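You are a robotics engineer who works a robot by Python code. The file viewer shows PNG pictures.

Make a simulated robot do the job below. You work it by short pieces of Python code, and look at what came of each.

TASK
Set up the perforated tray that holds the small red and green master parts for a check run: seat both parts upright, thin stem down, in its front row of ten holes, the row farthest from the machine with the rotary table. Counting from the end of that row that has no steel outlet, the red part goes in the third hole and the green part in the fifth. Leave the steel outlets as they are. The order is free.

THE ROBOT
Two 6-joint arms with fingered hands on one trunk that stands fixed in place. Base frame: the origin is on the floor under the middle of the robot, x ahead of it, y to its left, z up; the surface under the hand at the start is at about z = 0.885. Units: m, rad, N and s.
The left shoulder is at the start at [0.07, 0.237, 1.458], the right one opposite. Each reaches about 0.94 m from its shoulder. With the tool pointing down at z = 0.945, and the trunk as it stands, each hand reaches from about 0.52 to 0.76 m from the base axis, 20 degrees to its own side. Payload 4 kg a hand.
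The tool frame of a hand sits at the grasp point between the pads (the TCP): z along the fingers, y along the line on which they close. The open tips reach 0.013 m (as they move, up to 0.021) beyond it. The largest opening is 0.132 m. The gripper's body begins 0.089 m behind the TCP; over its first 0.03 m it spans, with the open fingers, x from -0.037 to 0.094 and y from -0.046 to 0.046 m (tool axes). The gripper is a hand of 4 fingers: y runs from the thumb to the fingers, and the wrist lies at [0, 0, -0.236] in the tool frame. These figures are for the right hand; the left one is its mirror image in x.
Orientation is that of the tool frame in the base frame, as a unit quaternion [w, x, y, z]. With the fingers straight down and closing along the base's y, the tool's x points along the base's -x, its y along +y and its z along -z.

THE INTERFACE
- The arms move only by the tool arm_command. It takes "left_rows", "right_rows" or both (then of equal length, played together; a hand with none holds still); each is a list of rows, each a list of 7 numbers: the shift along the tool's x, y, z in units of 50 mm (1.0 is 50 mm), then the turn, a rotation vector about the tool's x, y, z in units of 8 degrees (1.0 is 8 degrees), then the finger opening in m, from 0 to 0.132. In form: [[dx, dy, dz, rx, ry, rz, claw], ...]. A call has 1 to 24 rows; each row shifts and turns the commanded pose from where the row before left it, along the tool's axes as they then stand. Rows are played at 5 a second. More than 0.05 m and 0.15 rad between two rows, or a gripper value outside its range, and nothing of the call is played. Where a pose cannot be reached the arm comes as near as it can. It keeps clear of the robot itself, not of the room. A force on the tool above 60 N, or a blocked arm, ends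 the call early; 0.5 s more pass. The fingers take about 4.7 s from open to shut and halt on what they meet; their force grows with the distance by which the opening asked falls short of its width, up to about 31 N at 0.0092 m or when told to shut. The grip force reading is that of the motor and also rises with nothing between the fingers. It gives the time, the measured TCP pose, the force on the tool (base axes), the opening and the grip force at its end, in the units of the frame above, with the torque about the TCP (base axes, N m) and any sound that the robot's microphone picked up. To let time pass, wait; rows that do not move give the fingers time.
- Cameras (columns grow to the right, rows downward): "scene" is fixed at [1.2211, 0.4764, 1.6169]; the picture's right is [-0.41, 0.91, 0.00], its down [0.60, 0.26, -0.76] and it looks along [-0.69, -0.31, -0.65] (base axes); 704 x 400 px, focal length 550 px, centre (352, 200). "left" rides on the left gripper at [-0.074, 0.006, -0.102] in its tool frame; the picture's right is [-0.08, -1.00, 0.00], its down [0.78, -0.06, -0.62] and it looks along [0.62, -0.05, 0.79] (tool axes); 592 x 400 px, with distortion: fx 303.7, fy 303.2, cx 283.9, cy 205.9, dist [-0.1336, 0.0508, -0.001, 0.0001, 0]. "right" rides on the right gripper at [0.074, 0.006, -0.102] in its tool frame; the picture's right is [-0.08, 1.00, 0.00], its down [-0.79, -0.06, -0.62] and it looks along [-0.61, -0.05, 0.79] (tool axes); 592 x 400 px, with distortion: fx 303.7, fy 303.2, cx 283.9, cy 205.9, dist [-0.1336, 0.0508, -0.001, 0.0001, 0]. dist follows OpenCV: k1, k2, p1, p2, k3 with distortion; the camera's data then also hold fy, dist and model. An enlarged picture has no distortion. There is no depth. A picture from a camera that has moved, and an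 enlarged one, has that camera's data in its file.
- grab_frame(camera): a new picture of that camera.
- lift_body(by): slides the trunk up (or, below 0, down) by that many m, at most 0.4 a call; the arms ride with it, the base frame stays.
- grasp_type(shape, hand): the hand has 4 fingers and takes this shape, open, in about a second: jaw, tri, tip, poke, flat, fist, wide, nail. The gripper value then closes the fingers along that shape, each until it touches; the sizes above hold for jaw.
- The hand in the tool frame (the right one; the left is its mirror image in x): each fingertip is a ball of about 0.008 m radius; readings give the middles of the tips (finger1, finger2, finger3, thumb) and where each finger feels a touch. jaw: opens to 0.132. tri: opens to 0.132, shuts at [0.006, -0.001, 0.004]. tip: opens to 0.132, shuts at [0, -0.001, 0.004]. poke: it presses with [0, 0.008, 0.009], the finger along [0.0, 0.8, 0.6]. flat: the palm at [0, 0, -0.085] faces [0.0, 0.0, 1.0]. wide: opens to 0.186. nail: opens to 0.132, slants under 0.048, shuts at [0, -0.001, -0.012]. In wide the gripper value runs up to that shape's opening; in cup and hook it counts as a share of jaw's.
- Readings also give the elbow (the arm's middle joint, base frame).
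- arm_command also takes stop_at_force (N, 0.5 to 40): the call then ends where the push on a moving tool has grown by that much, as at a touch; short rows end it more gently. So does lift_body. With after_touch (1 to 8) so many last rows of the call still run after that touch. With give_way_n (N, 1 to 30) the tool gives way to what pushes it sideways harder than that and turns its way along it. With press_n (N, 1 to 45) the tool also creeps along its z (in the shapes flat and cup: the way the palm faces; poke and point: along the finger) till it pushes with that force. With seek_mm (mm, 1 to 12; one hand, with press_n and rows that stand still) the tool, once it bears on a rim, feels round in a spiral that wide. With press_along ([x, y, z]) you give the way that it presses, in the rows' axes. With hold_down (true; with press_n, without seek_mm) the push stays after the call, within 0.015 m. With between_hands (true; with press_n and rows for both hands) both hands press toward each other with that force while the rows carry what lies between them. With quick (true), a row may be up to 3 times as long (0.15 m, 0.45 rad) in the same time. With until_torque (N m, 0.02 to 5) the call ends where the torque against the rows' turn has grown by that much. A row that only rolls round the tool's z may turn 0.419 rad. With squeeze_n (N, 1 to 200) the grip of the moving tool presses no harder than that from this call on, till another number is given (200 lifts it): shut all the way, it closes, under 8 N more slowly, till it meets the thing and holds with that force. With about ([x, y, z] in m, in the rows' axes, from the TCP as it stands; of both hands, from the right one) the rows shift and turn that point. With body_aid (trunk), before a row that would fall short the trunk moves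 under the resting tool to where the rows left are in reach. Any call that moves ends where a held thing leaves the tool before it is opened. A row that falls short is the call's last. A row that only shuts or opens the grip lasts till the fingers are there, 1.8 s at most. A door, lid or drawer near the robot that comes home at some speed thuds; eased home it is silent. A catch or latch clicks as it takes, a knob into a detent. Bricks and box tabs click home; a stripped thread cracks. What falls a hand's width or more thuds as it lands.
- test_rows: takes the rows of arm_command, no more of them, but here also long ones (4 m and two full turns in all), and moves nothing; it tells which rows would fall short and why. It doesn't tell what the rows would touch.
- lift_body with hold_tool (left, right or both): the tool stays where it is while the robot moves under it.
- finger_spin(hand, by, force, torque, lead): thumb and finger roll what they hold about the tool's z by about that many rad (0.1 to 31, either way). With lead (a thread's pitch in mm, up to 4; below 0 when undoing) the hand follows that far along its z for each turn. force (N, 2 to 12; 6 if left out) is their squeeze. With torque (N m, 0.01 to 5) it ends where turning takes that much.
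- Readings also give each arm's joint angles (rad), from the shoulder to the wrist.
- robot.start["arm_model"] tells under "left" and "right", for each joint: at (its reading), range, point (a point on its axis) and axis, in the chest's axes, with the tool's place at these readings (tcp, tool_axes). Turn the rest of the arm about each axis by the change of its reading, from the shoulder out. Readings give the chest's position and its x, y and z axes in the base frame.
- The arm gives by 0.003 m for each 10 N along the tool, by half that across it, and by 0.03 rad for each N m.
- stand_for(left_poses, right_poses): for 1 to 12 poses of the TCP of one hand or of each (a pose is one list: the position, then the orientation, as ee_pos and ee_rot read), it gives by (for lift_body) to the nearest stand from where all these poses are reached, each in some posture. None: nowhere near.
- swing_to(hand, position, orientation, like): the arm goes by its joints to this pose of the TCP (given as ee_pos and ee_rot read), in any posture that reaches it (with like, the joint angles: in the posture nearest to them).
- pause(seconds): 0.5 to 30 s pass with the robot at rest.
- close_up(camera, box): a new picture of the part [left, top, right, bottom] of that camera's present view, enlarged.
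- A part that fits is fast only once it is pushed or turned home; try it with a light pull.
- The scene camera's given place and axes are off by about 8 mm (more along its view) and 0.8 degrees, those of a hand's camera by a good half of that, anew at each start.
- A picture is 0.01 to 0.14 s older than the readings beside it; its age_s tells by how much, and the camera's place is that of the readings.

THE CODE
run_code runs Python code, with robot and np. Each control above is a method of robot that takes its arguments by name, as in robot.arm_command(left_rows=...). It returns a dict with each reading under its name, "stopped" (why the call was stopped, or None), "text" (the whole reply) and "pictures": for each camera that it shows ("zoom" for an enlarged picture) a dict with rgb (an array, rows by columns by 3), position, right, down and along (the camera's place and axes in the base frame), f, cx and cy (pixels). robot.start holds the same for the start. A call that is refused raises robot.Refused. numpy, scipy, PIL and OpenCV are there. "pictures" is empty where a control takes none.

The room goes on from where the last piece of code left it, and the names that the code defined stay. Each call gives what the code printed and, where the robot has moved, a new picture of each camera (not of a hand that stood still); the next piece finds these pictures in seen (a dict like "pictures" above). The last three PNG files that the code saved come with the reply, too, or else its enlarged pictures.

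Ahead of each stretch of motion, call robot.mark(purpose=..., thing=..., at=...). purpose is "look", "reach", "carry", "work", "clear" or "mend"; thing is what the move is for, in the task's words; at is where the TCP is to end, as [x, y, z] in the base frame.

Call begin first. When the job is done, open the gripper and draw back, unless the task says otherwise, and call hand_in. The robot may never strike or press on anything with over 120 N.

Request:
begin()

```text
The code runs in /workdir/runs/start0.
time: 0.0
left_ee_pos: [0.504, 0.4355, 1.2696]
left_ee_rot: [0.001, -0.001, 1.0, 0.0]
left_ft_force: [-0.4, -0.2, -0.1]
left_moment: [0.0, 0.03, 0.0]
left_gripper_width: 0.1321
left_gripper_force: 0.1
left_shape: jaw
left_fingertips: [[-0.0232, 0.0742, 0.0051], [0.0002, 0.0737, 0.0049], [0.0232, 0.0734, 0.0052], [-0.0013, -0.0761, 0.004]]
left_joint angles: [-0.445, 2.431, 0.0, 1.819, -0.813, 0.946, -1.372]
left_elbow: [0.2165, 0.4694, 1.6889]
right_ee_pos: [0.6784, -0.0933, 1.1403]
right_ee_rot: [0.0, 0.0, 1.0, 0.0]
right_ft_force: [0.0, 0.1, 0.0]
right_moment: [0.03, -0.01, 0.0]
right_gripper_width: 0.1316
right_gripper_force: 0.0
right_shape: jaw
right_fingertips: [[0.0234, 0.0742, 0.0052], [0.0005, 0.0735, 0.0055], [-0.0229, 0.0743, 0.0036], [0.0009, -0.0749, 0.0045]]
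right_joint angles: [0.888, -0.267, 0.0, 1.098, -0.183, -1.997, -1.438]
right_elbow: [0.3566, -0.1445, 1.2643]
trunk travel left (down, up): [-0.94, 0.0]
chest position: [0.0005, 0.0004, 1.4575]
chest axes: [[1.0, -0.0001, -0.0004], [0.0001, 1.0, -0.0001], [0.0004, 0.0001, 1.0]]
at 0 s; pictures: scene, right, left
```

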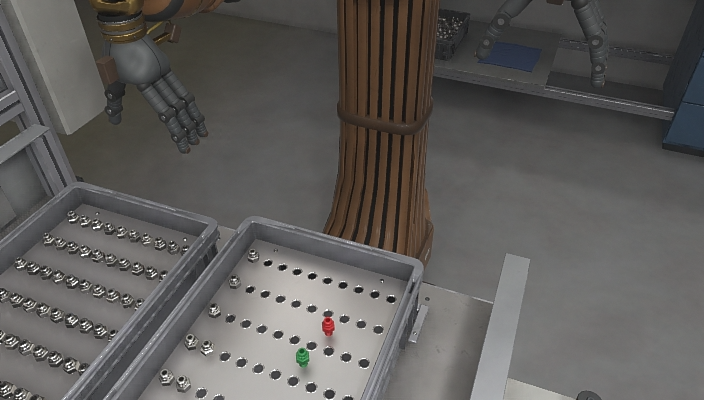

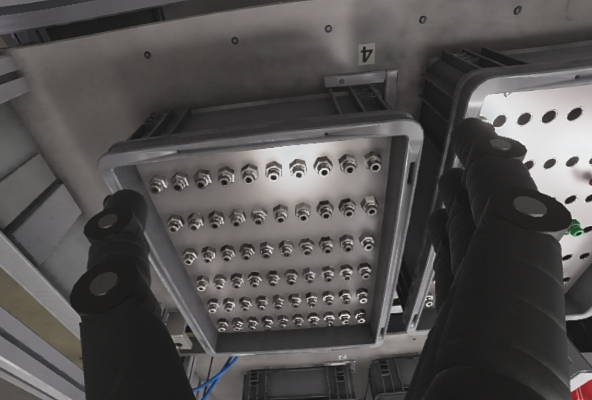

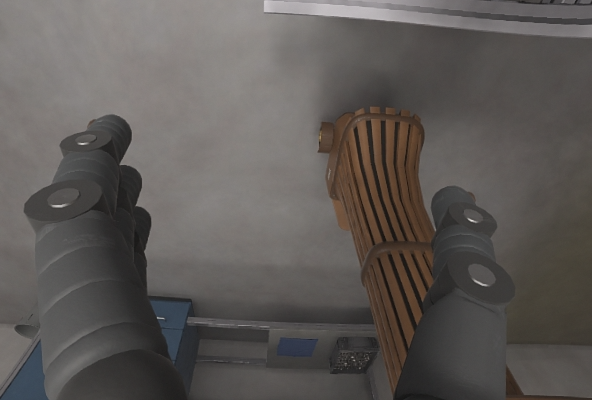

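```python
import json
from PIL import Image
for k,v in robot.start.items():
    if k not in('pictures','text'): print(k, v)
for c,p in robot.start['pictures'].items():
    print(c,{k:v for k,v in p.items() if k!='rgb'})
a=robot.close_up(camera='scene',box=[130,190,460,400])
b=robot.close_up(camera='scene',box=[270,300,370,385])
print(b['text'])
print({k:v for k,v in b['pictures']['zoom'].items() if k!='rgb'}, b['pictures']['zoom']['rgb'].shape)
```

```text
stopped None
time 0.0
left_ee_pos [0.504, 0.4355, 1.2696]
left_ee_rot [0.001, -0.001, 1.0, 0.0]
left_ft_force [-0.4, -0.2, -0.1]
left_moment [0.0, 0.03, 0.0]
left_gripper_width 0.1321
left_gripper_force 0.1
left_shape jaw
left_fingertips [[-0.0232, 0.0742, 0.0051], [0.0002, 0.0737, 0.0049], [0.0232, 0.0734, 0.0052], [-0.0013, -0.0761, 0.004]]
left_joint angles [-0.445, 2.431, 0.0, 1.819, -0.813, 0.946, -1.372]
left_elbow [0.2165, 0.4694, 1.6889]
right_ee_pos [0.6784, -0.0933, 1.1403]
right_ee_rot [0.0, 0.0, 1.0, 0.0]
right_ft_force [0.0, 0.1, 0.0]
right_moment [0.03, -0.01, 0.0]
right_gripper_width 0.1316
right_gripper_force 0.0
right_shape jaw
right_fingertips [[0.0234, 0.0742, 0.0052], [0.0005, 0.0735, 0.0055], [-0.0229, 0.0743, 0.0036], [0.0009, -0.0749, 0.0045]]
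right_joint angles [0.888, -0.267, 0.0, 1.098, -0.183, -1.997, -1.438]
right_elbow [0.3566, -0.1445, 1.2643]
trunk travel left (down, up) [-0.94, 0.0]
chest position [0.0005, 0.0004, 1.4575]
chest axes [[1.0, -0.0001, -0.0004], [0.0001, 1.0, -0.0001], [0.0004, 0.0001, 1.0]]
arm_model {'left': {'at': [-0.44541, 2.43055, 0.0, 1.81828, -0.81297, 0.94562, -1.37253], 'range': [[-1.15192, 2.96706], [-0.40143, 2.56563], [0.0, 0.0], [0.03491, 2.51327], [-2.86234, 2.86234], [-2.00713, 2.00713], [-3.00197, 3.00197]], 'point': [[0.0695, 0.1636, 0.0003], [0.0695, 0.2365, 0.0003], [0.1045, 0.3067, 0.0739], [0.2146, 0.4704, 0.232], [0.3183, 0.4727, 0.1855], [0.503, 0.4356, 0.0496], [0.5031, 0.4356, -0.0054]], 'axis': [[0.0, -1.0, -0.0001], [0.9026, 0.0001, -0.4306], [0.0, 0.0, 0.0], [-0.281, 0.7577, -0.589], [-0.7952, 0.1598, 0.585], [0.1971, 0.9804, 0.0002], [-0.0004, -0.0001, 1.0]], 'slides': [False, False, False, False, False, False, False], 'tcp': [0.5031, 0.4356, -0.1868], 'tool_axes': [[-1.0, 0.0002, -0.0004], [0.0002, 1.0, 0.0001], [0.0004, 0.0001, -1.0]]}, 'right': {'at': [0.8875, -0.26686, 0.0, 1.09799, -0.18378, -1.99666, -1.43833], 'range': [[-1.15192, 2.96706], [-0.40143, 2.56563], [0.0, 0.0], [0.03491, 2.51327], [-2.86234, 2.86234], [-2.00713, 2.00713], [-3.00197, 3.00197]], 'point': [[0.0695, -0.164, 0.0003], [0.0695, -0.2369, 0.0003], [0.1499, -0.2086, -0.0652], [0.3574, -0.1424, -0.1936], [0.4679, -0.1219, -0.1764], [0.6776, -0.0941, -0.0804], [0.6776, -0.0941, -0.1354]], 'axis': [[0.0, -1.0, -0.0001], [-0.6311, 0.0001, -0.7757], [0.0, 0.0, 0.0], [0.2045, -0.9646, -0.1665], [0.9026, 0.12, 0.4135], [0.1318, -0.9913, -0.0001], [0.0004, 0.0001, -1.0]], 'slides': [False, False, False, False, False, False, False], 'tcp': [0.6777, -0.094, -0.3167], 'tool_axes': [[-1.0, 0.0003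, -0.0004], [0.0003, 1.0, 0.0001], [0.0004, 0.0001, -1.0]]}}
scene {'position': array([1.2211, 0.4764, 1.6169]), 'right': array([-0.4057,  0.914 ,  0.    ]), 'down': array([ 0.5966,  0.2648, -0.7576]), 'along': array([-0.6925, -0.3074, -0.6527]), 'f': 549.5, 'cx': 352.0, 'cy': 200.0, 'age_s': 0.039}
right {'position': array([ 0.6063, -0.0866,  1.2417]), 'right': array([7.74e-02, 9.97e-01, 5.00e-04]), 'down': array([ 0.7846, -0.0612,  0.6169]), 'along': array([ 0.6152, -0.0473, -0.787 ]), 'f': 303.7, 'cx': 283.9, 'cy': 205.9, 'fy': 303.2, 'dist': array([-1.336e-01,  5.080e-02, -1.000e-03,  1.000e-04,  0.000e+00]), 'model': 'radial', 'age_s': 0.024}
left {'position': array([0.5784, 0.4426, 1.3704]), 'right': array([ 0.0767, -0.997 ,  0.    ]), 'down': array([-0.7843, -0.0603,  0.6174]), 'along': array([-0.6156, -0.0475, -0.7866]), 'f': 303.7, 'cx': 283.9, 'cy': 205.9, 'fy': 303.2, 'dist': array([-1.336e-01,  5.080e-02, -1.000e-03,  1.000e-04,  0.000e+00]), 'model': 'radial', 'age_s': 0.031}
4.71 times; it has an f, cx and cy of its own
{'position': array([1.2211, 0.4764, 1.6169]), 'right': array([-0.4057,  0.914 ,  0.    ]), 'down': array([ 0.5966,  0.2648, -0.7576]), 'along': array([-0.6925, -0.3074, -0.6527]), 'f': 2585.9, 'cx': 502.6, 'cy': -470.6, 'age_s': 0.039} (400, 704, 3)
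at 0 s; pictures: 002_zoom.png, 003_zoom.png
```

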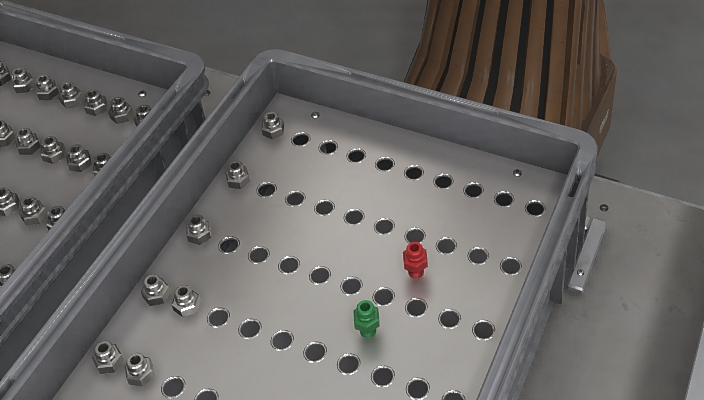

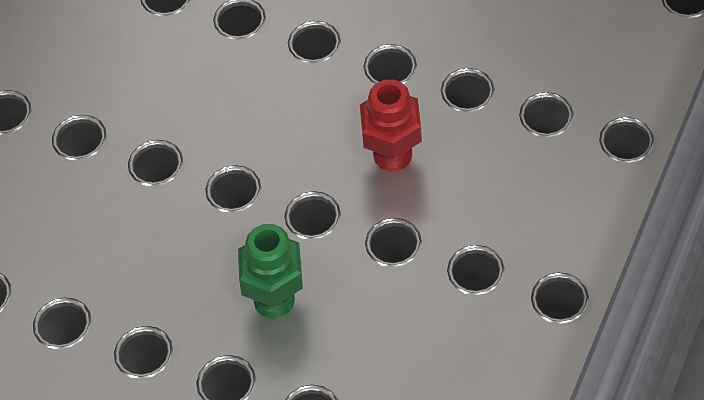

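```python
a=robot.close_up(camera='scene',box=[290,310,345,372])
b=robot.close_up(camera='right',box=[400,60,592,400])
c=robot.close_up(camera='right',box=[160,280,592,400])
```

```text
at 0 s; pictures: 004_zoom.png, 005_zoom.png, 006_zoom.png
```

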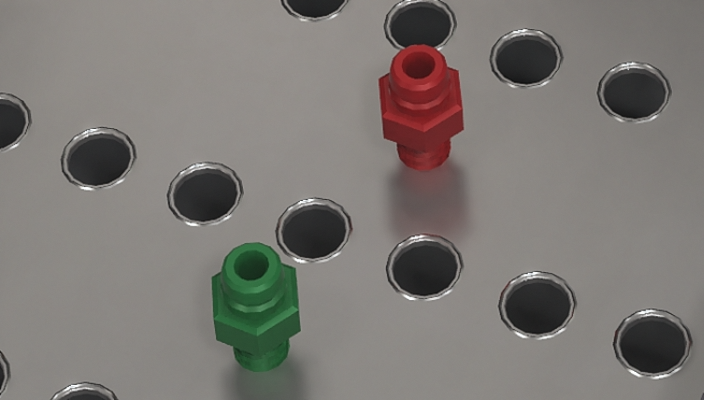

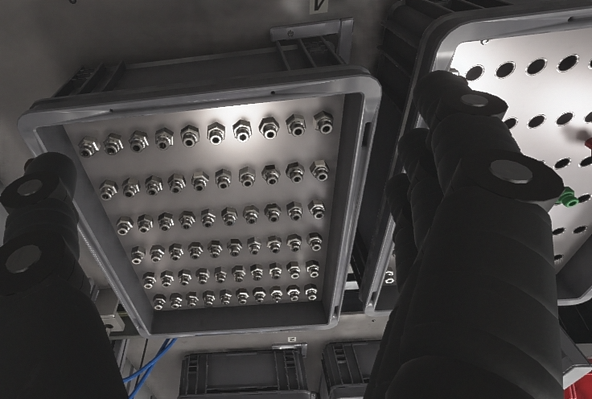

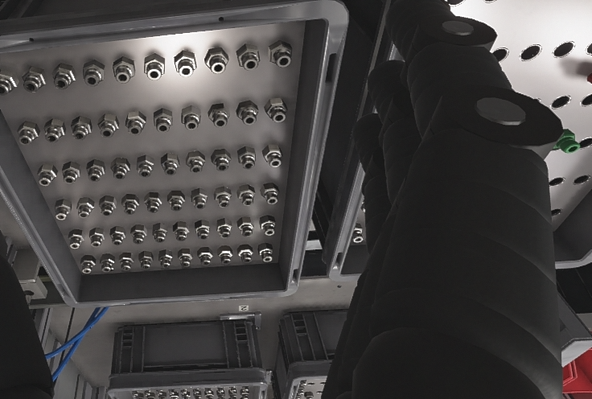

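```python
def zoom(cam,box):
    return robot.close_up(camera=cam,box=box)['pictures']['zoom']
def ray(p,u,v):
    if 'dist' in p:
        import cv2
        K=np.array([[p['f'],0,p['cx']],[0,p['fy'],p['cy']],[0,0,1]])
        x,y=cv2.undistortPoints(np.array([[[u,v]]],float),K,np.array(p['dist']))[0,0]
    else:
        x,y=(u-p['cx'])/p['f'],(v-p['cy'])/p['f']
    d=p['along']+p['right']*x+p['down']*y
    return np.array(p['position']),d/np.linalg.norm(d)
def onz(p,u,v,z):
    o,d=ray(p,u,v); return o+d*(z-o[2])/d[2]
def tri(rays):
    A=np.zeros((3,3));b=np.zeros(3)
    for o,d in rays:
        M=np.eye(3)-np.outer(d,d);A+=M;b+=M@o
    X=np.linalg.solve(A,b)
    return X,[np.linalg.norm(np.cross(X-o,d)) for o,d in rays]
zr=zoom('right',[480,85,592,185])
zr2=zoom('right',[520,170,592,260])
zs=zoom('scene',[240,235,405,320])
for z in (zr,zr2,zs): print({k:v for k,v in z.items() if k!='rgb'})
```

```text
{'position': array([ 0.6063, -0.0866,  1.2417]), 'right': array([7.74e-02, 9.97e-01, 5.00e-04]), 'down': array([ 0.7846, -0.0612,  0.6169]), 'along': array([ 0.6152, -0.0473, -0.787 ]), 'f': 1100.5, 'cx': -642.9, 'cy': 478.4, 'age_s': 0.024}
{'position': array([ 0.6063, -0.0866,  1.2417]), 'right': array([7.74e-02, 9.97e-01, 5.00e-04]), 'down': array([ 0.7846, -0.0612,  0.6169]), 'along': array([ 0.6152, -0.0473, -0.787 ]), 'f': 1226.3, 'cx': -784.1, 'cy': 157.3, 'age_s': 0.024}
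{'position': array([1.2211, 0.4764, 1.6169]), 'right': array([-0.4057,  0.914 ,  0.    ]), 'down': array([ 0.5966,  0.2648, -0.7576]), 'along': array([-0.6925, -0.3074, -0.6527]), 'f': 2344.5, 'cx': 477.9, 'cy': -130.7, 'age_s': 0.039}
at 0 s; pictures: 007_zoom.png, 008_zoom.png, 009_zoom.png
```

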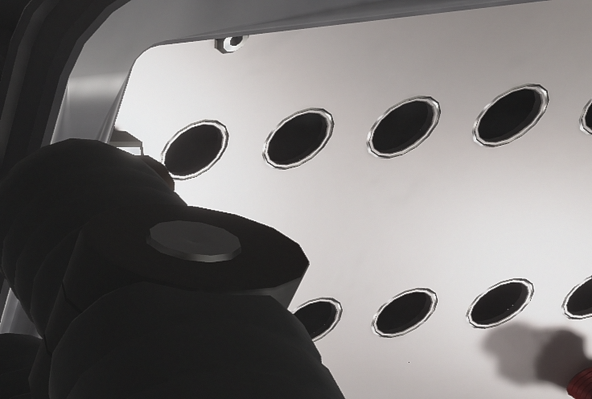

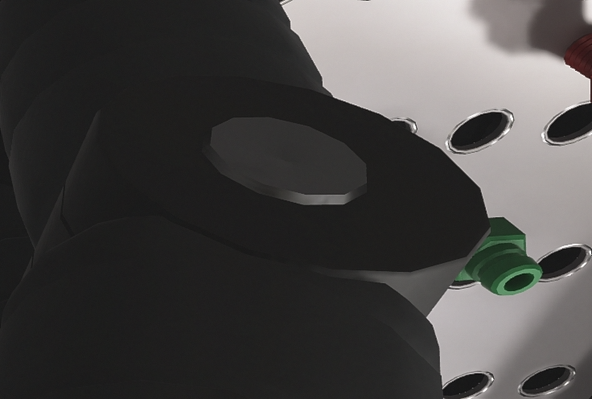

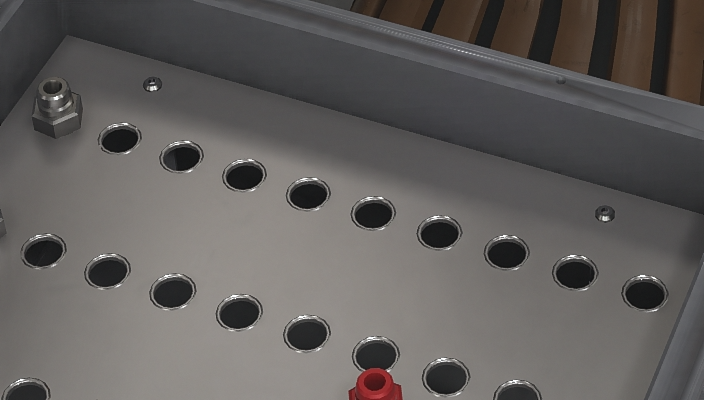

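```python
prs=[((194,149),(120,138)),((298,138),(181,156)),((403,126),(244,175)),((511,115),(308,194))]
for r,s in prs:
    print(tri([ray(zr,*r),ray(zs,*s)]))
za=a['pictures']['zoom']
print('green top',tri([ray(zr2,519,281),ray(za,251,264)]))
for z in (0.94,0.96,0.98):
    print(z)
    for s in [(120,138),(181,156),(244,175),(308,194),(373,213),(439,232),(506,252),(575,272),(645,293),(43,250),(107,271),(173,291),(239,312),(307,333)]:
        print(np.round(onz(zs,*s,z),4))
```

```text
(array([0.7293821 , 0.11427746, 0.9721674 ]), [np.float64(0.0018563621132283556), np.float64(0.001856362113228467)])
(array([0.7282526 , 0.13926628, 0.97223449]), [np.float64(0.0015905351481046777), np.float64(0.0015905351481047354)])
(array([0.72704287, 0.16453712, 0.97186596]), [np.float64(0.001248283199168091), np.float64(0.0012482831991681037)])
(array([0.72601311, 0.1899824 , 0.97191386]), [np.float64(0.0009451735488522113), np.float64(0.0009451735488521366)])
green top (array([0.86714362, 0.24899333, 0.9991672 ]), [np.float64(0.0014264899295839007), np.float64(0.0014264899295839488)])
0.94
[0.7065 0.0951 0.94  ]
[0.7051 0.1215 0.94  ]
[0.7039 0.1485 0.94  ]
[0.7025 0.1753 0.94  ]
[0.701  0.2021 0.94  ]
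[0.6993 0.2288 0.94  ]
[0.698  0.2556 0.94  ]
[0.6964 0.2827 0.94  ]
[0.6951 0.3097 0.94  ]
[0.767  0.0977 0.94  ]
[0.766  0.1247 0.94  ]
[0.7643 0.1515 0.94  ]
[0.763  0.1782 0.94  ]
[0.7615 0.2051 0.94  ]
0.96
[0.7217 0.1064 0.96  ]
[0.7204 0.132  0.96  ]
[0.7191 0.1582 0.96  ]
[0.7178 0.1842 0.96  ]
[0.7163 0.2102 0.96  ]
[0.7147 0.2361 0.96  ]
[0.7134 0.2621 0.96  ]
[0.7119 0.2884 0.96  ]
[0.7106 0.3147 0.96  ]
[0.7804 0.1089 0.96  ]
[0.7794 0.135  0.96  ]
[0.7778 0.1611 0.96  ]
[0.7766 0.187  0.96  ]
[0.7751 0.2131 0.96  ]
0.98
[0.7369 0.1176 0.98  ]
[0.7356 0.1425 0.98  ]
[0.7344 0.1679 0.98  ]
[0.7331 0.1931 0.98  ]
[0.7317 0.2183 0.98  ]
[0.7302 0.2434 0.98  ]
[0.7289 0.2687 0.98  ]
[0.7274 0.2941 0.98  ]
[0.7262 0.3196 0.98  ]
[0.7939 0.1201 0.98  ]
[0.7929 0.1454 0.98  ]
[0.7913 0.1707 0.98  ]
[0.7901 0.1958 0.98  ]
[0.7886 0.2211 0.98  ]
at 0 s; pictures: none, as the robot has not moved
```

```python
import cv2
from scipy.spatial.transform import Rotation as Rot
def crop(p,box,s,name,grid=20):
    im=p['rgb'][box[1]:box[3],box[0]:box[2]]
    im=cv2.resize(im,None,fx=s,fy=s,interpolation=cv2.INTER_CUBIC).copy()
    if grid:
        for x in range((box[0]//grid+1)*grid,box[2],grid):
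            X=int((x-box[0]+.5)*s); cv2.line(im,(X,0),(X,8),(255,255,0),1); cv2.putText(im,str(x),(X-12,20),0,0.4,(255,255,0))
        for y in range((box[1]//grid+1)*grid,box[3],grid):
            Y=int((y-box[1]+.5)*s); cv2.line(im,(0,Y),(8,Y),(255,255,0),1); cv2.putText(im,str(y),(10,Y+4),0,0.4,(255,255,0))
    Image.fromarray(im).save(name)
crop(za,[345,30,500,185],5,'red.png',10)
crop(za,[180,230,335,385],5,'green.png',10)
print({k:v for k,v in za.items() if k!='rgb'})
def Rtool(tilt,yaw=0):
    R0=np.array([[-1,0,0],[0,1,0],[0,0,-1.]])
    return Rot.from_euler('z',yaw,degrees=True).as_matrix()@Rot.from_euler('y',-tilt,degrees=True).as_matrix()@R0
def quat(R):
    q=Rot.from_matrix(R).as_quat(); return [float(q[3]),float(q[0]),float(q[1]),float(q[2])]
def mat(q): return Rot.from_quat([q[1],q[2],q[3],q[0]]).as_matrix()
print(Rtool(35))
for t in (0,15,20,25,30,35,40,45):
    q=quat(Rtool(t))
    ps=[[0.867,0.249,0.995],[0.867,0.249,1.05],[0.81,0.27,0.995],[0.722,0.215,0.985],[0.72,0.266,0.985],[0.72,0.266,1.05]]
    r=robot.stand_for(left_poses=[p+q for p in ps])
    print(t,r['text'])
```

```text
{'position': array([1.2211, 0.4764, 1.6169]), 'right': array([-0.4057,  0.914 ,  0.    ]), 'down': array([ 0.5966,  0.2648, -0.7576]), 'along': array([-0.6925, -0.3074, -0.6527]), 'f': 3545.1, 'cx': 574.6, 'cy': -709.7, 'age_s': 0.039}
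[[-0.81915204  0.          0.57357644]
 [ 0.          1.          0.        ]
 [-0.57357644  0.         -0.81915204]]
0 by: None
15 by: None
20 by: None
25 by: None
30 by: None
35 by: -0.2
40 by: -0.2
45 by: -0.2
at 0 s; pictures: scene, red.png, green.png
```

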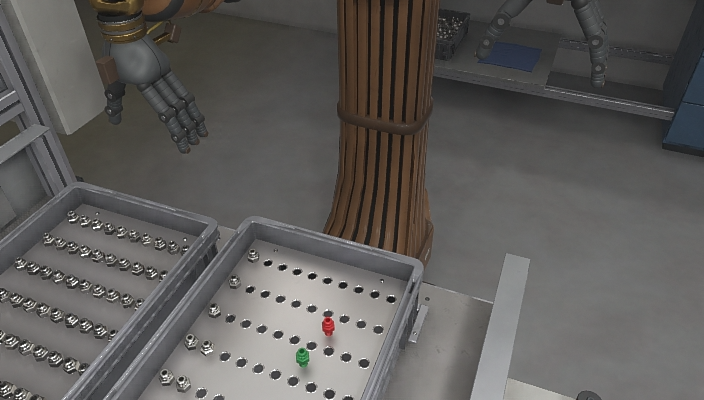

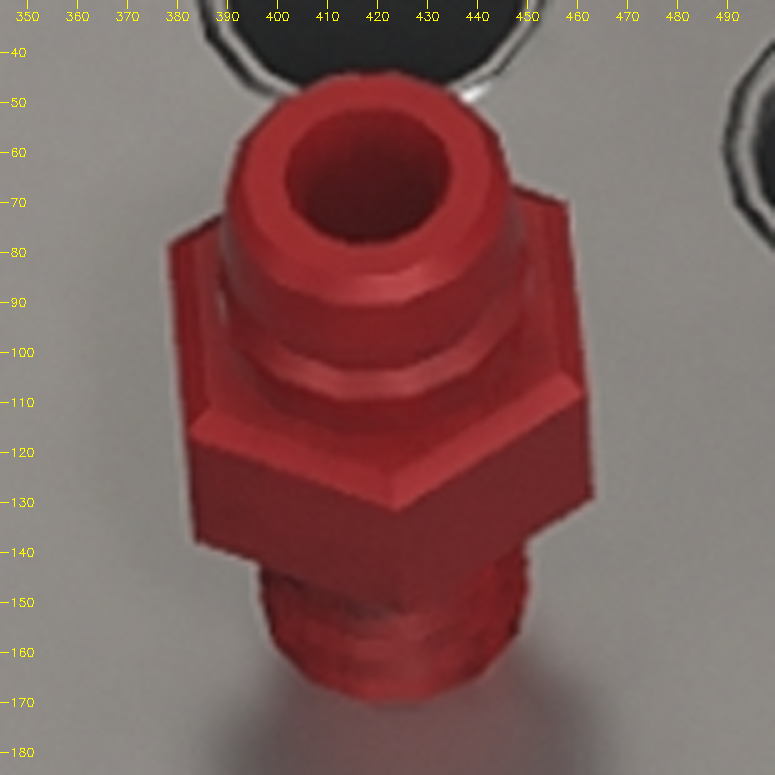

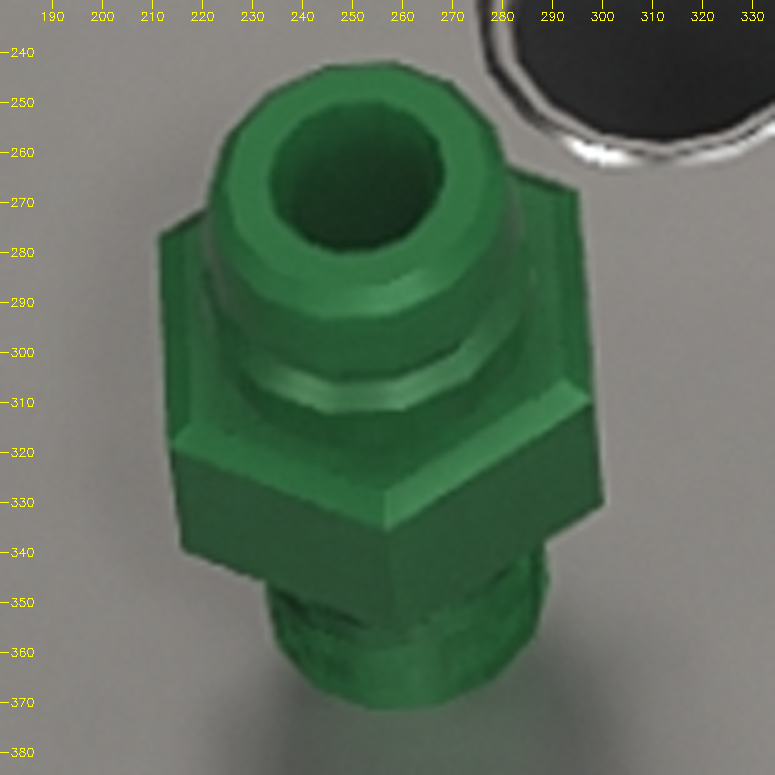

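```python
from scipy.optimize import least_squares
AM=robot.start['arm_model']
def fk(q,side='left',chest=np.array([0.0005,0.0004,1.4575])):
    m=AM[side]; T=np.eye(4); pts=[]
    for i in range(7):
        ax=np.array(m['axis'][i]);p=np.array(m['point'][i])
        pts.append((T@np.r_[p,1])[:3]+chest)
        if np.linalg.norm(ax)<.5: continue
        R=Rot.from_rotvec(ax/np.linalg.norm(ax)*(q[i]-m['at'][i])).as_matrix()
        A=np.eye(4);A[:3,:3]=R;A[:3,3]=p-R@p
        T=T@A
    P=(T@np.r_[m['tcp'],1])[:3]+chest
    R=T[:3,:3]@np.array(m['tool_axes']).T
    return P,R,pts
def ik(P,R,q0,dz=0,side='left'):
    idx=[0,1,3,4,5,6];rg=np.array(AM[side]['range'])[idx]
    ch=np.array([0.0005,0.0004,1.4575+dz])
    def full(x): q=np.zeros(7);q[idx]=x;return q
    def f(x):
        p,r,_=fk(full(x),side,ch)
        return np.r_[p-P,0.2*Rot.from_matrix(r@R.T).as_rotvec()]
    s=least_squares(f,np.clip(np.array(q0)[idx],rg[:,0]+1e-4,rg[:,1]-1e-4),bounds=(rg[:,0],rg[:,1]))
    return full(s.x),np.linalg.norm(s.fun),fk(full(s.x),side,ch)[2][3]
qL=np.array(AM['left']['at'])
for dz in (0,-0.07):
  for t in (38,45):
    for P in ([0.867,0.249,0.998],[0.81,0.27,0.998],[0.722,0.215,0.987],[0.72,0.266,1.03]):
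        for q0 in (qL,[0.888,-0.267,0,1.098,0.18,-1.5,1.4],[0.888,-0.267,0,1.098,0.18,1.5,-1.4]):
            q,e,el=ik(np.array(P),Rtool(t),q0,dz)
            print(dz,t,P,np.round(q,2),round(e,4),np.round(el,2))
zc=zoom('scene',[150,195,300,280])
zd=zoom('right',[300,40,592,170])
ze=zoom('scene',[330,235,450,330])
```

```text
0 38 [0.867, 0.249, 0.998] [-1.15  2.57  0.    1.53 -1.35 -0.52 -0.83] 0.2523 [0.36 0.43 1.55]
0 38 [0.867, 0.249, 0.998] [ 1.08  0.02  0.    0.18  0.03 -0.59  1.54] 0.0034 [0.4  0.24 1.32]
0 38 [0.867, 0.249, 0.998] [ 1.14 -0.03  0.    0.03  2.86  0.5  -1.31] 0.0235 [0.41 0.23 1.34]
0 38 [0.81, 0.27, 0.998] [-1.15  2.57  0.    1.58 -1.26 -0.49 -0.93] 0.2039 [0.36 0.43 1.55]
0 38 [0.81, 0.27, 0.998] [ 0.69  0.06  0.    0.92  0.07 -0.95  1.53] 0.0 [0.32 0.26 1.2 ]
0 38 [0.81, 0.27, 0.998] [ 0.69 -0.03  0.    0.89  2.86  0.92 -1.4 ] 0.0389 [0.32 0.23 1.2 ]
0 38 [0.722, 0.215, 0.987] [-1.15  2.57  0.    1.77 -1.09 -0.56 -1.15] 0.1878 [0.36 0.43 1.55]
0 38 [0.722, 0.215, 0.987] [ 0.39 -0.05  0.    1.37 -0.05 -1.1   1.58] 0.0 [0.24 0.22 1.14]
0 38 [0.722, 0.215, 0.987] [ 0.39 -0.13  0.    1.36  2.86  1.08 -1.47] 0.0259 [0.23 0.19 1.14]
0 38 [0.72, 0.266, 1.03] [-1.15  2.57  0.    1.71 -1.09 -0.53 -1.13] 0.1395 [0.36 0.43 1.55]
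0 38 [0.72, 0.266, 1.03] [ 0.41  0.07  0.    1.48  0.07 -1.22  1.56] 0.0 [0.24 0.26 1.14]
0 38 [0.72, 0.266, 1.03] [ 0.4  -0.07  0.    1.46  2.86  1.2  -1.49] 0.0408 [0.24 0.21 1.14]
0 45 [0.867, 0.249, 0.998] [-1.15  2.57  0.    1.55 -1.26 -0.56 -0.94] 0.2496 [0.36 0.43 1.55]
0 45 [0.867, 0.249, 0.998] [ 0.9   0.02  0.    0.48  0.03 -0.6   1.54] 0.0 [0.37 0.24 1.26]
0 45 [0.867, 0.249, 0.998] [ 1.11 -0.02  0.    0.03  2.86  0.37 -1.3 ] 0.0184 [0.41 0.23 1.33]
0 45 [0.81, 0.27, 0.998] [-1.15  2.57  0.    1.6  -1.16 -0.53 -1.05] 0.2015 [0.36 0.43 1.55]
0 45 [0.81, 0.27, 0.998] [ 0.61  0.06  0.    1.    0.08 -0.83  1.53] 0.0 [0.3  0.26 1.18]
0 45 [0.81, 0.27, 0.998] [ 0.61 -0.03  0.    0.97  2.86  0.79 -1.38] 0.0357 [0.3  0.23 1.18]
0 45 [0.722, 0.215, 0.987] [-1.15  2.57  0.    1.79 -1.02 -0.61 -1.25] 0.1862 [0.36 0.43 1.55]
0 45 [0.722, 0.215, 0.987] [ 0.32 -0.05  0.    1.42 -0.05 -0.95  1.58] 0.0 [0.21 0.22 1.13]
0 45 [0.722, 0.215, 0.987] [ 0.32 -0.12  0.    1.4   2.86  0.93 -1.46] 0.0237 [0.21 0.19 1.13]
0 45 [0.72, 0.266, 1.03] [-1.15  2.57  0.    1.73 -0.99 -0.59 -1.26] 0.1363 [0.36 0.43 1.55]
0 45 [0.72, 0.266, 1.03] [ 0.33  0.07  0.    1.52  0.07 -1.07  1.57] 0.0 [0.22 0.26 1.13]
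0 45 [0.72, 0.266, 1.03] [ 0.33 -0.06  0.    1.51  2.86  1.05 -1.46] 0.0389 [0.22 0.21 1.13]
-0.07 38 [0.867, 0.249, 0.998] [-1.15  2.57  0.    1.47 -1.42 -0.59 -0.75] 0.2272 [0.36 0.43 1.48]
-0.07 38 [0.867, 0.249, 0.998] [ 0.95  0.02  0.    0.66  0.02 -0.94  1.55] 0.0 [0.38 0.24 1.2 ]
-0.07 38 [0.867, 0.249, 0.998] [ 0.98 -0.05  0.    0.58  2.86  0.9  -1.38] 0.0347 [0.38 0.22 1.21]
-0.07 38 [0.81, 0.27, 0.998] [-1.14  2.57  0.    1.54 -1.34 -0.55 -0.84] 0.1785 [0.36 0.43 1.48]
-0.07 38 [0.81, 0.27, 0.998] [ 0.7   0.06  0.    1.1   0.07 -1.14  1.54] 0.0 [0.33 0.26 1.14]
-0.07 38 [0.81, 0.27, 0.998] [ 0.7  -0.05  0.    1.08  2.86  1.12 -1.45] 0.0423 [0.32 0.22 1.13]
-0.07 38 [0.722, 0.215, 0.987] [-1.09  2.57  0.    1.79 -1.09 -0.57 -1.15] 0.1647 [0.35 0.43 1.5 ]
-0.07 38 [0.722, 0.215, 0.987] [ 0.43 -0.05  0.    1.52 -0.05 -1.29  1.57] 0.0 [0.25 0.22 1.08]
-0.07 38 [0.722, 0.215, 0.987] [ 0.43 -0.14  0.    1.51  2.86  1.27 -1.52] 0.0264 [0.25 0.19 1.08]
-0.07 38 [0.72, 0.266, 1.03] [-1.02  2.57  0.    1.78 -1.04 -0.46 -1.17] 0.1214 [0.34 0.43 1.52]
-0.07 38 [0.72, 0.266, 1.03] [ 0.47  0.08  0.    1.6   0.08 -1.4   1.57] 0.0 [0.26 0.26 1.08]
-0.07 38 [0.72, 0.266, 1.03] [ 0.46 -0.08  0.    1.59  2.86  1.38 -1.53] 0.0415 [0.26 0.21 1.08]
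-0.07 45 [0.867, 0.249, 0.998] [-1.15  2.57  0.    1.5  -1.32 -0.62 -0.87] 0.2228 [0.36 0.43 1.48]
-0.07 45 [0.867, 0.249, 0.998] [ 0.84  0.02  0.    0.81  0.03 -0.86  1.55] 0.0 [0.36 0.24 1.17]
-0.07 45 [0.867, 0.249, 0.998] [ 0.85 -0.05  0.    0.77  2.86  0.83 -1.38] 0.0321 [0.36 0.22 1.17]
-0.07 45 [0.81, 0.27, 0.998] [-1.15  2.57  0.    1.56 -1.23 -0.6  -0.98] 0.1738 [0.36 0.43 1.48]
-0.07 45 [0.81, 0.27, 0.998] [ 0.62  0.06  0.    1.19  0.07 -1.02  1.54] 0.0 [0.3  0.26 1.12]
-0.07 45 [0.81, 0.27, 0.998] [ 0.62 -0.04  0.    1.17  2.86  0.99 -1.43] 0.0399 [0.3  0.22 1.11]
-0.07 45 [0.722, 0.215, 0.987] [-1.11  2.57  0.    1.8  -1.02 -0.65 -1.25] 0.1611 [0.35 0.43 1.49]
-0.07 45 [0.722, 0.215, 0.987] [ 0.36 -0.06  0.    1.57 -0.06 -1.14  1.57] 0.0 [0.22 0.22 1.06]
-0.07 45 [0.722, 0.215, 0.987] [ 0.35 -0.15  0.    1.56  2.86  1.12 -1.51] 0.025 [0.22 0.18 1.07]
-0.07 45 [0.72, 0.266, 1.03] [-1.04  2.57  0.    1.79 -0.94 -0.56 -1.3 ] 0.1165 [0.35 0.43 1.51]
-0.07 45 [0.72, 0.266, 1.03] [ 0.39  0.08  0.    1.65  0.08 -1.26  1.58] 0.0 [0.23 0.27 1.07]
-0.07 45 [0.72, 0.266, 1.03] [ 0.39 -0.08  0.    1.64  2.86  1.24 -1.51] 0.0404 [0.23 0.21 1.07]
at 0 s; pictures: 019_zoom.png, 020_zoom.png, 021_zoom.png
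```

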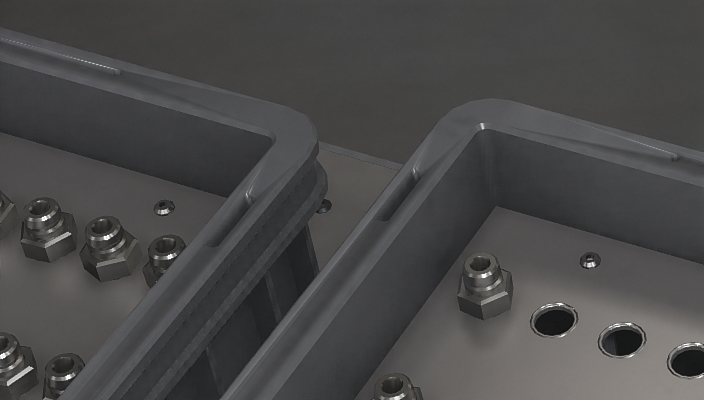

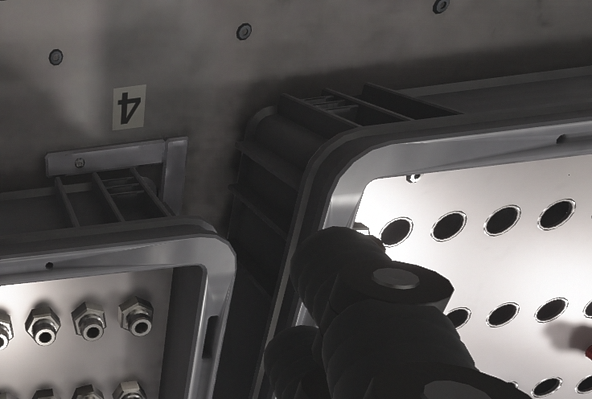

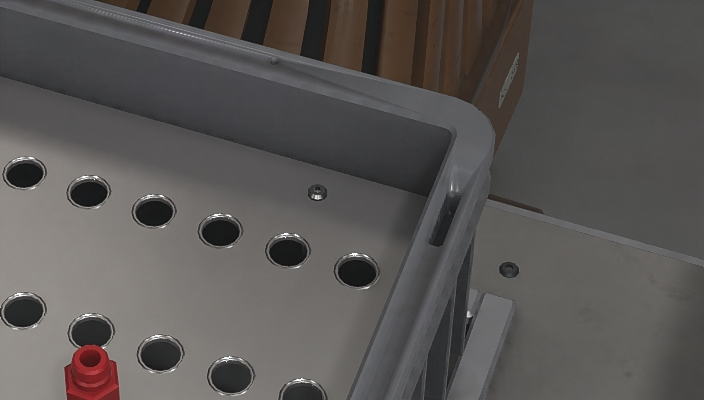

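```python
print('rim hole', tri([ray(zc,675,157),ray(zd,562,139)]))
print('rim hole right tray', tri([ray(zc,117,71),ray(zd,49,266)]))
ZP=0.972
c0=onz(zc,496,205,ZP);print('plate corner',c0)
for z in (1.0,1.005,1.01,1.015): print(z,onz(zc,484,127,z), onz(ze,455,128,z), onz(ze,270,78,z), onz(ze,270,48,z))
print('wall foot',onz(ze,220,138,ZP))
for nm,t,b in (('red',(418.3,64.5),(423.5,148)),('green',(251,265),(261,349))):
    print(nm,onz(za,*b,ZP),[np.round(onz(za,*t,ZP+h),4) for h in (0.028,0.030,0.032)])
# hex corners
for nm,cs in (('red',[(378,78.5),(382,116),(423.5,131.5),(461,108),(458,70)]),('green',[(211,277),(213.5,319),(256.5,335),(298,309.5),(295,268)])):
    P=np.array([onz(za,*c,ZP+0.020) for c in cs]); d=np.diff(P,axis=0)
    print(nm,np.round(np.degrees(np.arctan2(d[:,1],d[:,0])),1),np.round(np.linalg.norm(d,axis=1),4),(P[0]+P[3])/2,(P[1]+P[4])/2)
def rows_to(P0,R0,P1,R1,n,claw):
    rows=[];rv=Rot.from_matrix(R0.T@R1).as_rotvec()/n;R=R0.copy();d=(np.array(P1)-P0)/n
    for i in range(n):
        rows.append([*(R.T@d/0.05),*(np.degrees(rv)/8),claw]);R=R@Rot.from_rotvec(rv).as_matrix()
    return [[float(x) for x in r] for r in rows]
s=robot.start
rw=rows_to(np.array(s['left_ee_pos']),mat(s['left_ee_rot']),[0.80,0.27,1.07],Rtool(42),12,0.05)
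print(robot.test_rows(left_rows=rw)['text'])
for t in (40,42,45,48,50):
    print(t,robot.stand_for(left_poses=[[0.867,0.249,0.998]+quat(Rtool(t))])['text'])
```

```text
rim hole (array([0.67834037, 0.13491815, 1.01129836]), [np.float64(0.0010230105493860301), np.float64(0.0010230105493859573)])
rim hole right tray (array([ 0.71805485, -0.06300296,  1.01047174]), [np.float64(0.004103321156503701), np.float64(0.00410332115650376)])
plate corner [0.69164575 0.0661458  0.972     ]
1.0 [0.68304813 0.05971616 1.        ] [0.66670934 0.33357961 1.        ] [0.67081345 0.26344554 1.        ] [0.65661229 0.25757124 1.        ]
1.005 [0.68740907 0.0630934  1.005     ] [0.67120269 0.33473717 1.005     ] [0.67527355 0.26517154 1.005     ] [0.66118749 0.25934486 1.005     ]
1.01 [0.69177    0.06647064 1.01      ] [0.67569605 0.33589474 1.01      ] [0.67973365 0.26689755 1.01      ] [0.66576268 0.26111847 1.01      ]
1.015 [0.69613093 0.06984788 1.015     ] [0.68018941 0.3370523  1.015     ] [0.68419374 0.26862355 1.015     ] [0.67033788 0.26289209 1.015     ]
wall foot [0.68193333 0.24850506 0.972     ]
red [0.81157987 0.25863569 0.972     ] [array([0.8107, 0.2578, 1.    ]), array([0.812 , 0.2585, 1.002 ]), array([0.8133, 0.2593, 1.004 ])]
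green [0.87005652 0.2495539  0.972     ] [array([0.869 , 0.2485, 1.    ]), array([0.8701, 0.2493, 1.002 ]), array([0.8713, 0.25  , 1.004 ])]
red [  31.3   90.1  151.6 -150.9] [0.0098 0.0098 0.0098 0.0099] [0.81201015 0.25847446 0.992     ] [0.81185605 0.25861009 0.992     ]
green [  31.3   91.5  150.3 -149.1] [0.0099 0.0097 0.0099 0.0098] [0.87004415 0.2493199  0.992     ] [0.87006145 0.2493704  0.992     ]
left hand would fall short: row 3, 4, 5, 6, 7, 8, 9, 10, 11, 12 (row 3: joint 2 at its end (1 is at the shoulder); short by 0.033 m and 0.052 rad; another posture of the arm reaches the last pose; with body_aid the robot looks for a place from which the rows are in reach)
left fingertips at the last pose, as now bent (base frame): [[0.819, 0.344, 1.081], [0.802, 0.344, 1.066], [0.785, 0.344, 1.051], [0.801, 0.194, 1.067]]
40 by: -0.2
42 by: -0.2
45 by: -0.3
48 by: -0.3
50 by: -0.3
at 0 s; pictures: scene
```

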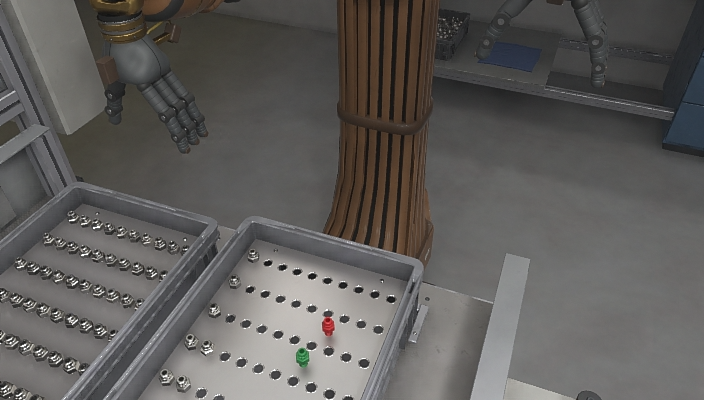

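```python
h1=zoom('scene',[80,10,230,160])
h2=zoom('scene',[465,0,625,95])
```

```text
at 0 s; pictures: 029_zoom.png, 030_zoom.png
```

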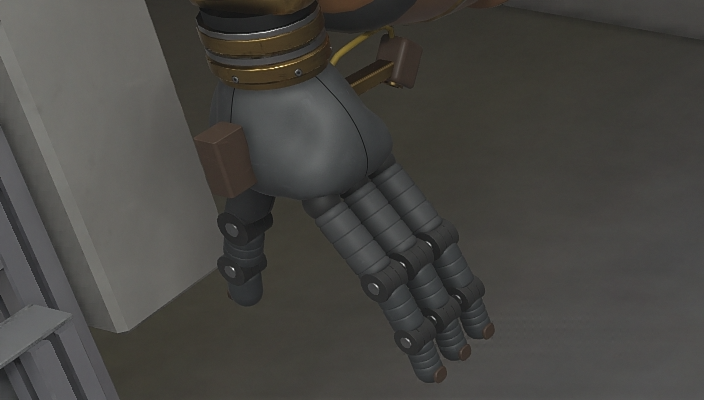

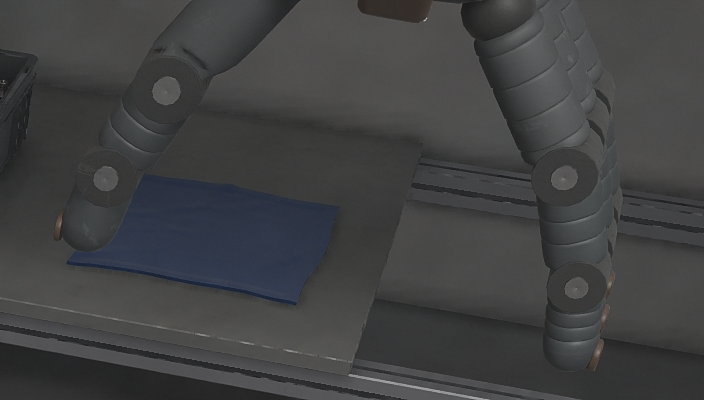

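```python
def onx(p,u,v,x):
    o,d=ray(p,u,v); return o+d*(x-o[0])/d[0]
P0=np.array(s['left_ee_pos']);R0=mat(s['left_ee_rot'])
for nm,uv,x in (('f base',(497,8),0.527),('f pip',(564,177),0.538),('f dip',(576,288),0.537),('f tip',(572,343),0.527),('t mp',(166,90),0.516),('t ip',(105,178),0.514),('t tip',(88,226),0.504)):
    print(nm,np.round(R0.T@(onx(h2,*uv,x)-P0),4))
robot.mark(purpose='reach',thing='green master part',at=[0.869,0.249,0.999])
r=robot.grasp_type(shape='tip',hand='left')
print(r['text'])
h3=zoom('scene',[465,0,645,100])
```

```text
f base [-0.0233  0.025  -0.1023]
f pip [-0.0342  0.0547 -0.0626]
f dip [-0.0332  0.0668 -0.0303]
f tip [-0.0232  0.0709 -0.0084]
t mp [-0.012  -0.0624 -0.0596]
t ip [-0.0099 -0.0766 -0.0277]
t tip [ 0.0002 -0.0811 -0.006 ]
time: 0.9
left_ee_pos: [0.504, 0.4355, 1.2696]
left_ee_rot: [0.001, -0.001, 1.0, 0.0]
left_ft_force: [-0.6, -0.5, 0.0]
left_moment: [0.01, 0.02, -0.03]
left_gripper_width: 0.1322
left_gripper_force: 0.0
left_shape: tip
left_fingertips: [[-0.023, 0.0986, -0.0089], [0.0002, 0.0737, 0.0049], [0.0225, 0.0985, -0.0088], [0.0004, -0.0761, 0.0026]]
left_joint angles: [-0.445, 2.431, 0.0, 1.819, -0.813, 0.946, -1.372]
left_elbow: [0.2165, 0.4694, 1.6889]
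right_ee_pos: [0.6784, -0.0933, 1.1403]
right_ee_rot: [0.0, 0.0, 1.0, 0.0]
right_ft_force: [0.5, -0.1, 0.4]
right_moment: [-0.03, -0.01, 0.02]
right_gripper_width: 0.1316
right_gripper_force: 0.1
right_shape: jaw
right_fingertips: [[0.0234, 0.0742, 0.0052], [0.0005, 0.0735, 0.0055], [-0.0229, 0.0743, 0.0036], [0.0009, -0.0749, 0.0045]]
right_joint angles: [0.888, -0.267, 0.0, 1.098, -0.183, -1.997, -1.438]
right_elbow: [0.3551, -0.1421, 1.2637]
trunk travel left (down, up): [-0.94, 0.0]
chest position: [0.0005, 0.0004, 1.4575]
chest axes: [[1.0, -0.0001, -0.0004], [0.0001, 1.0, -0.0001], [0.0004, 0.0001, 1.0]]
at 1 s; pictures: scene, 032_zoom.png
```

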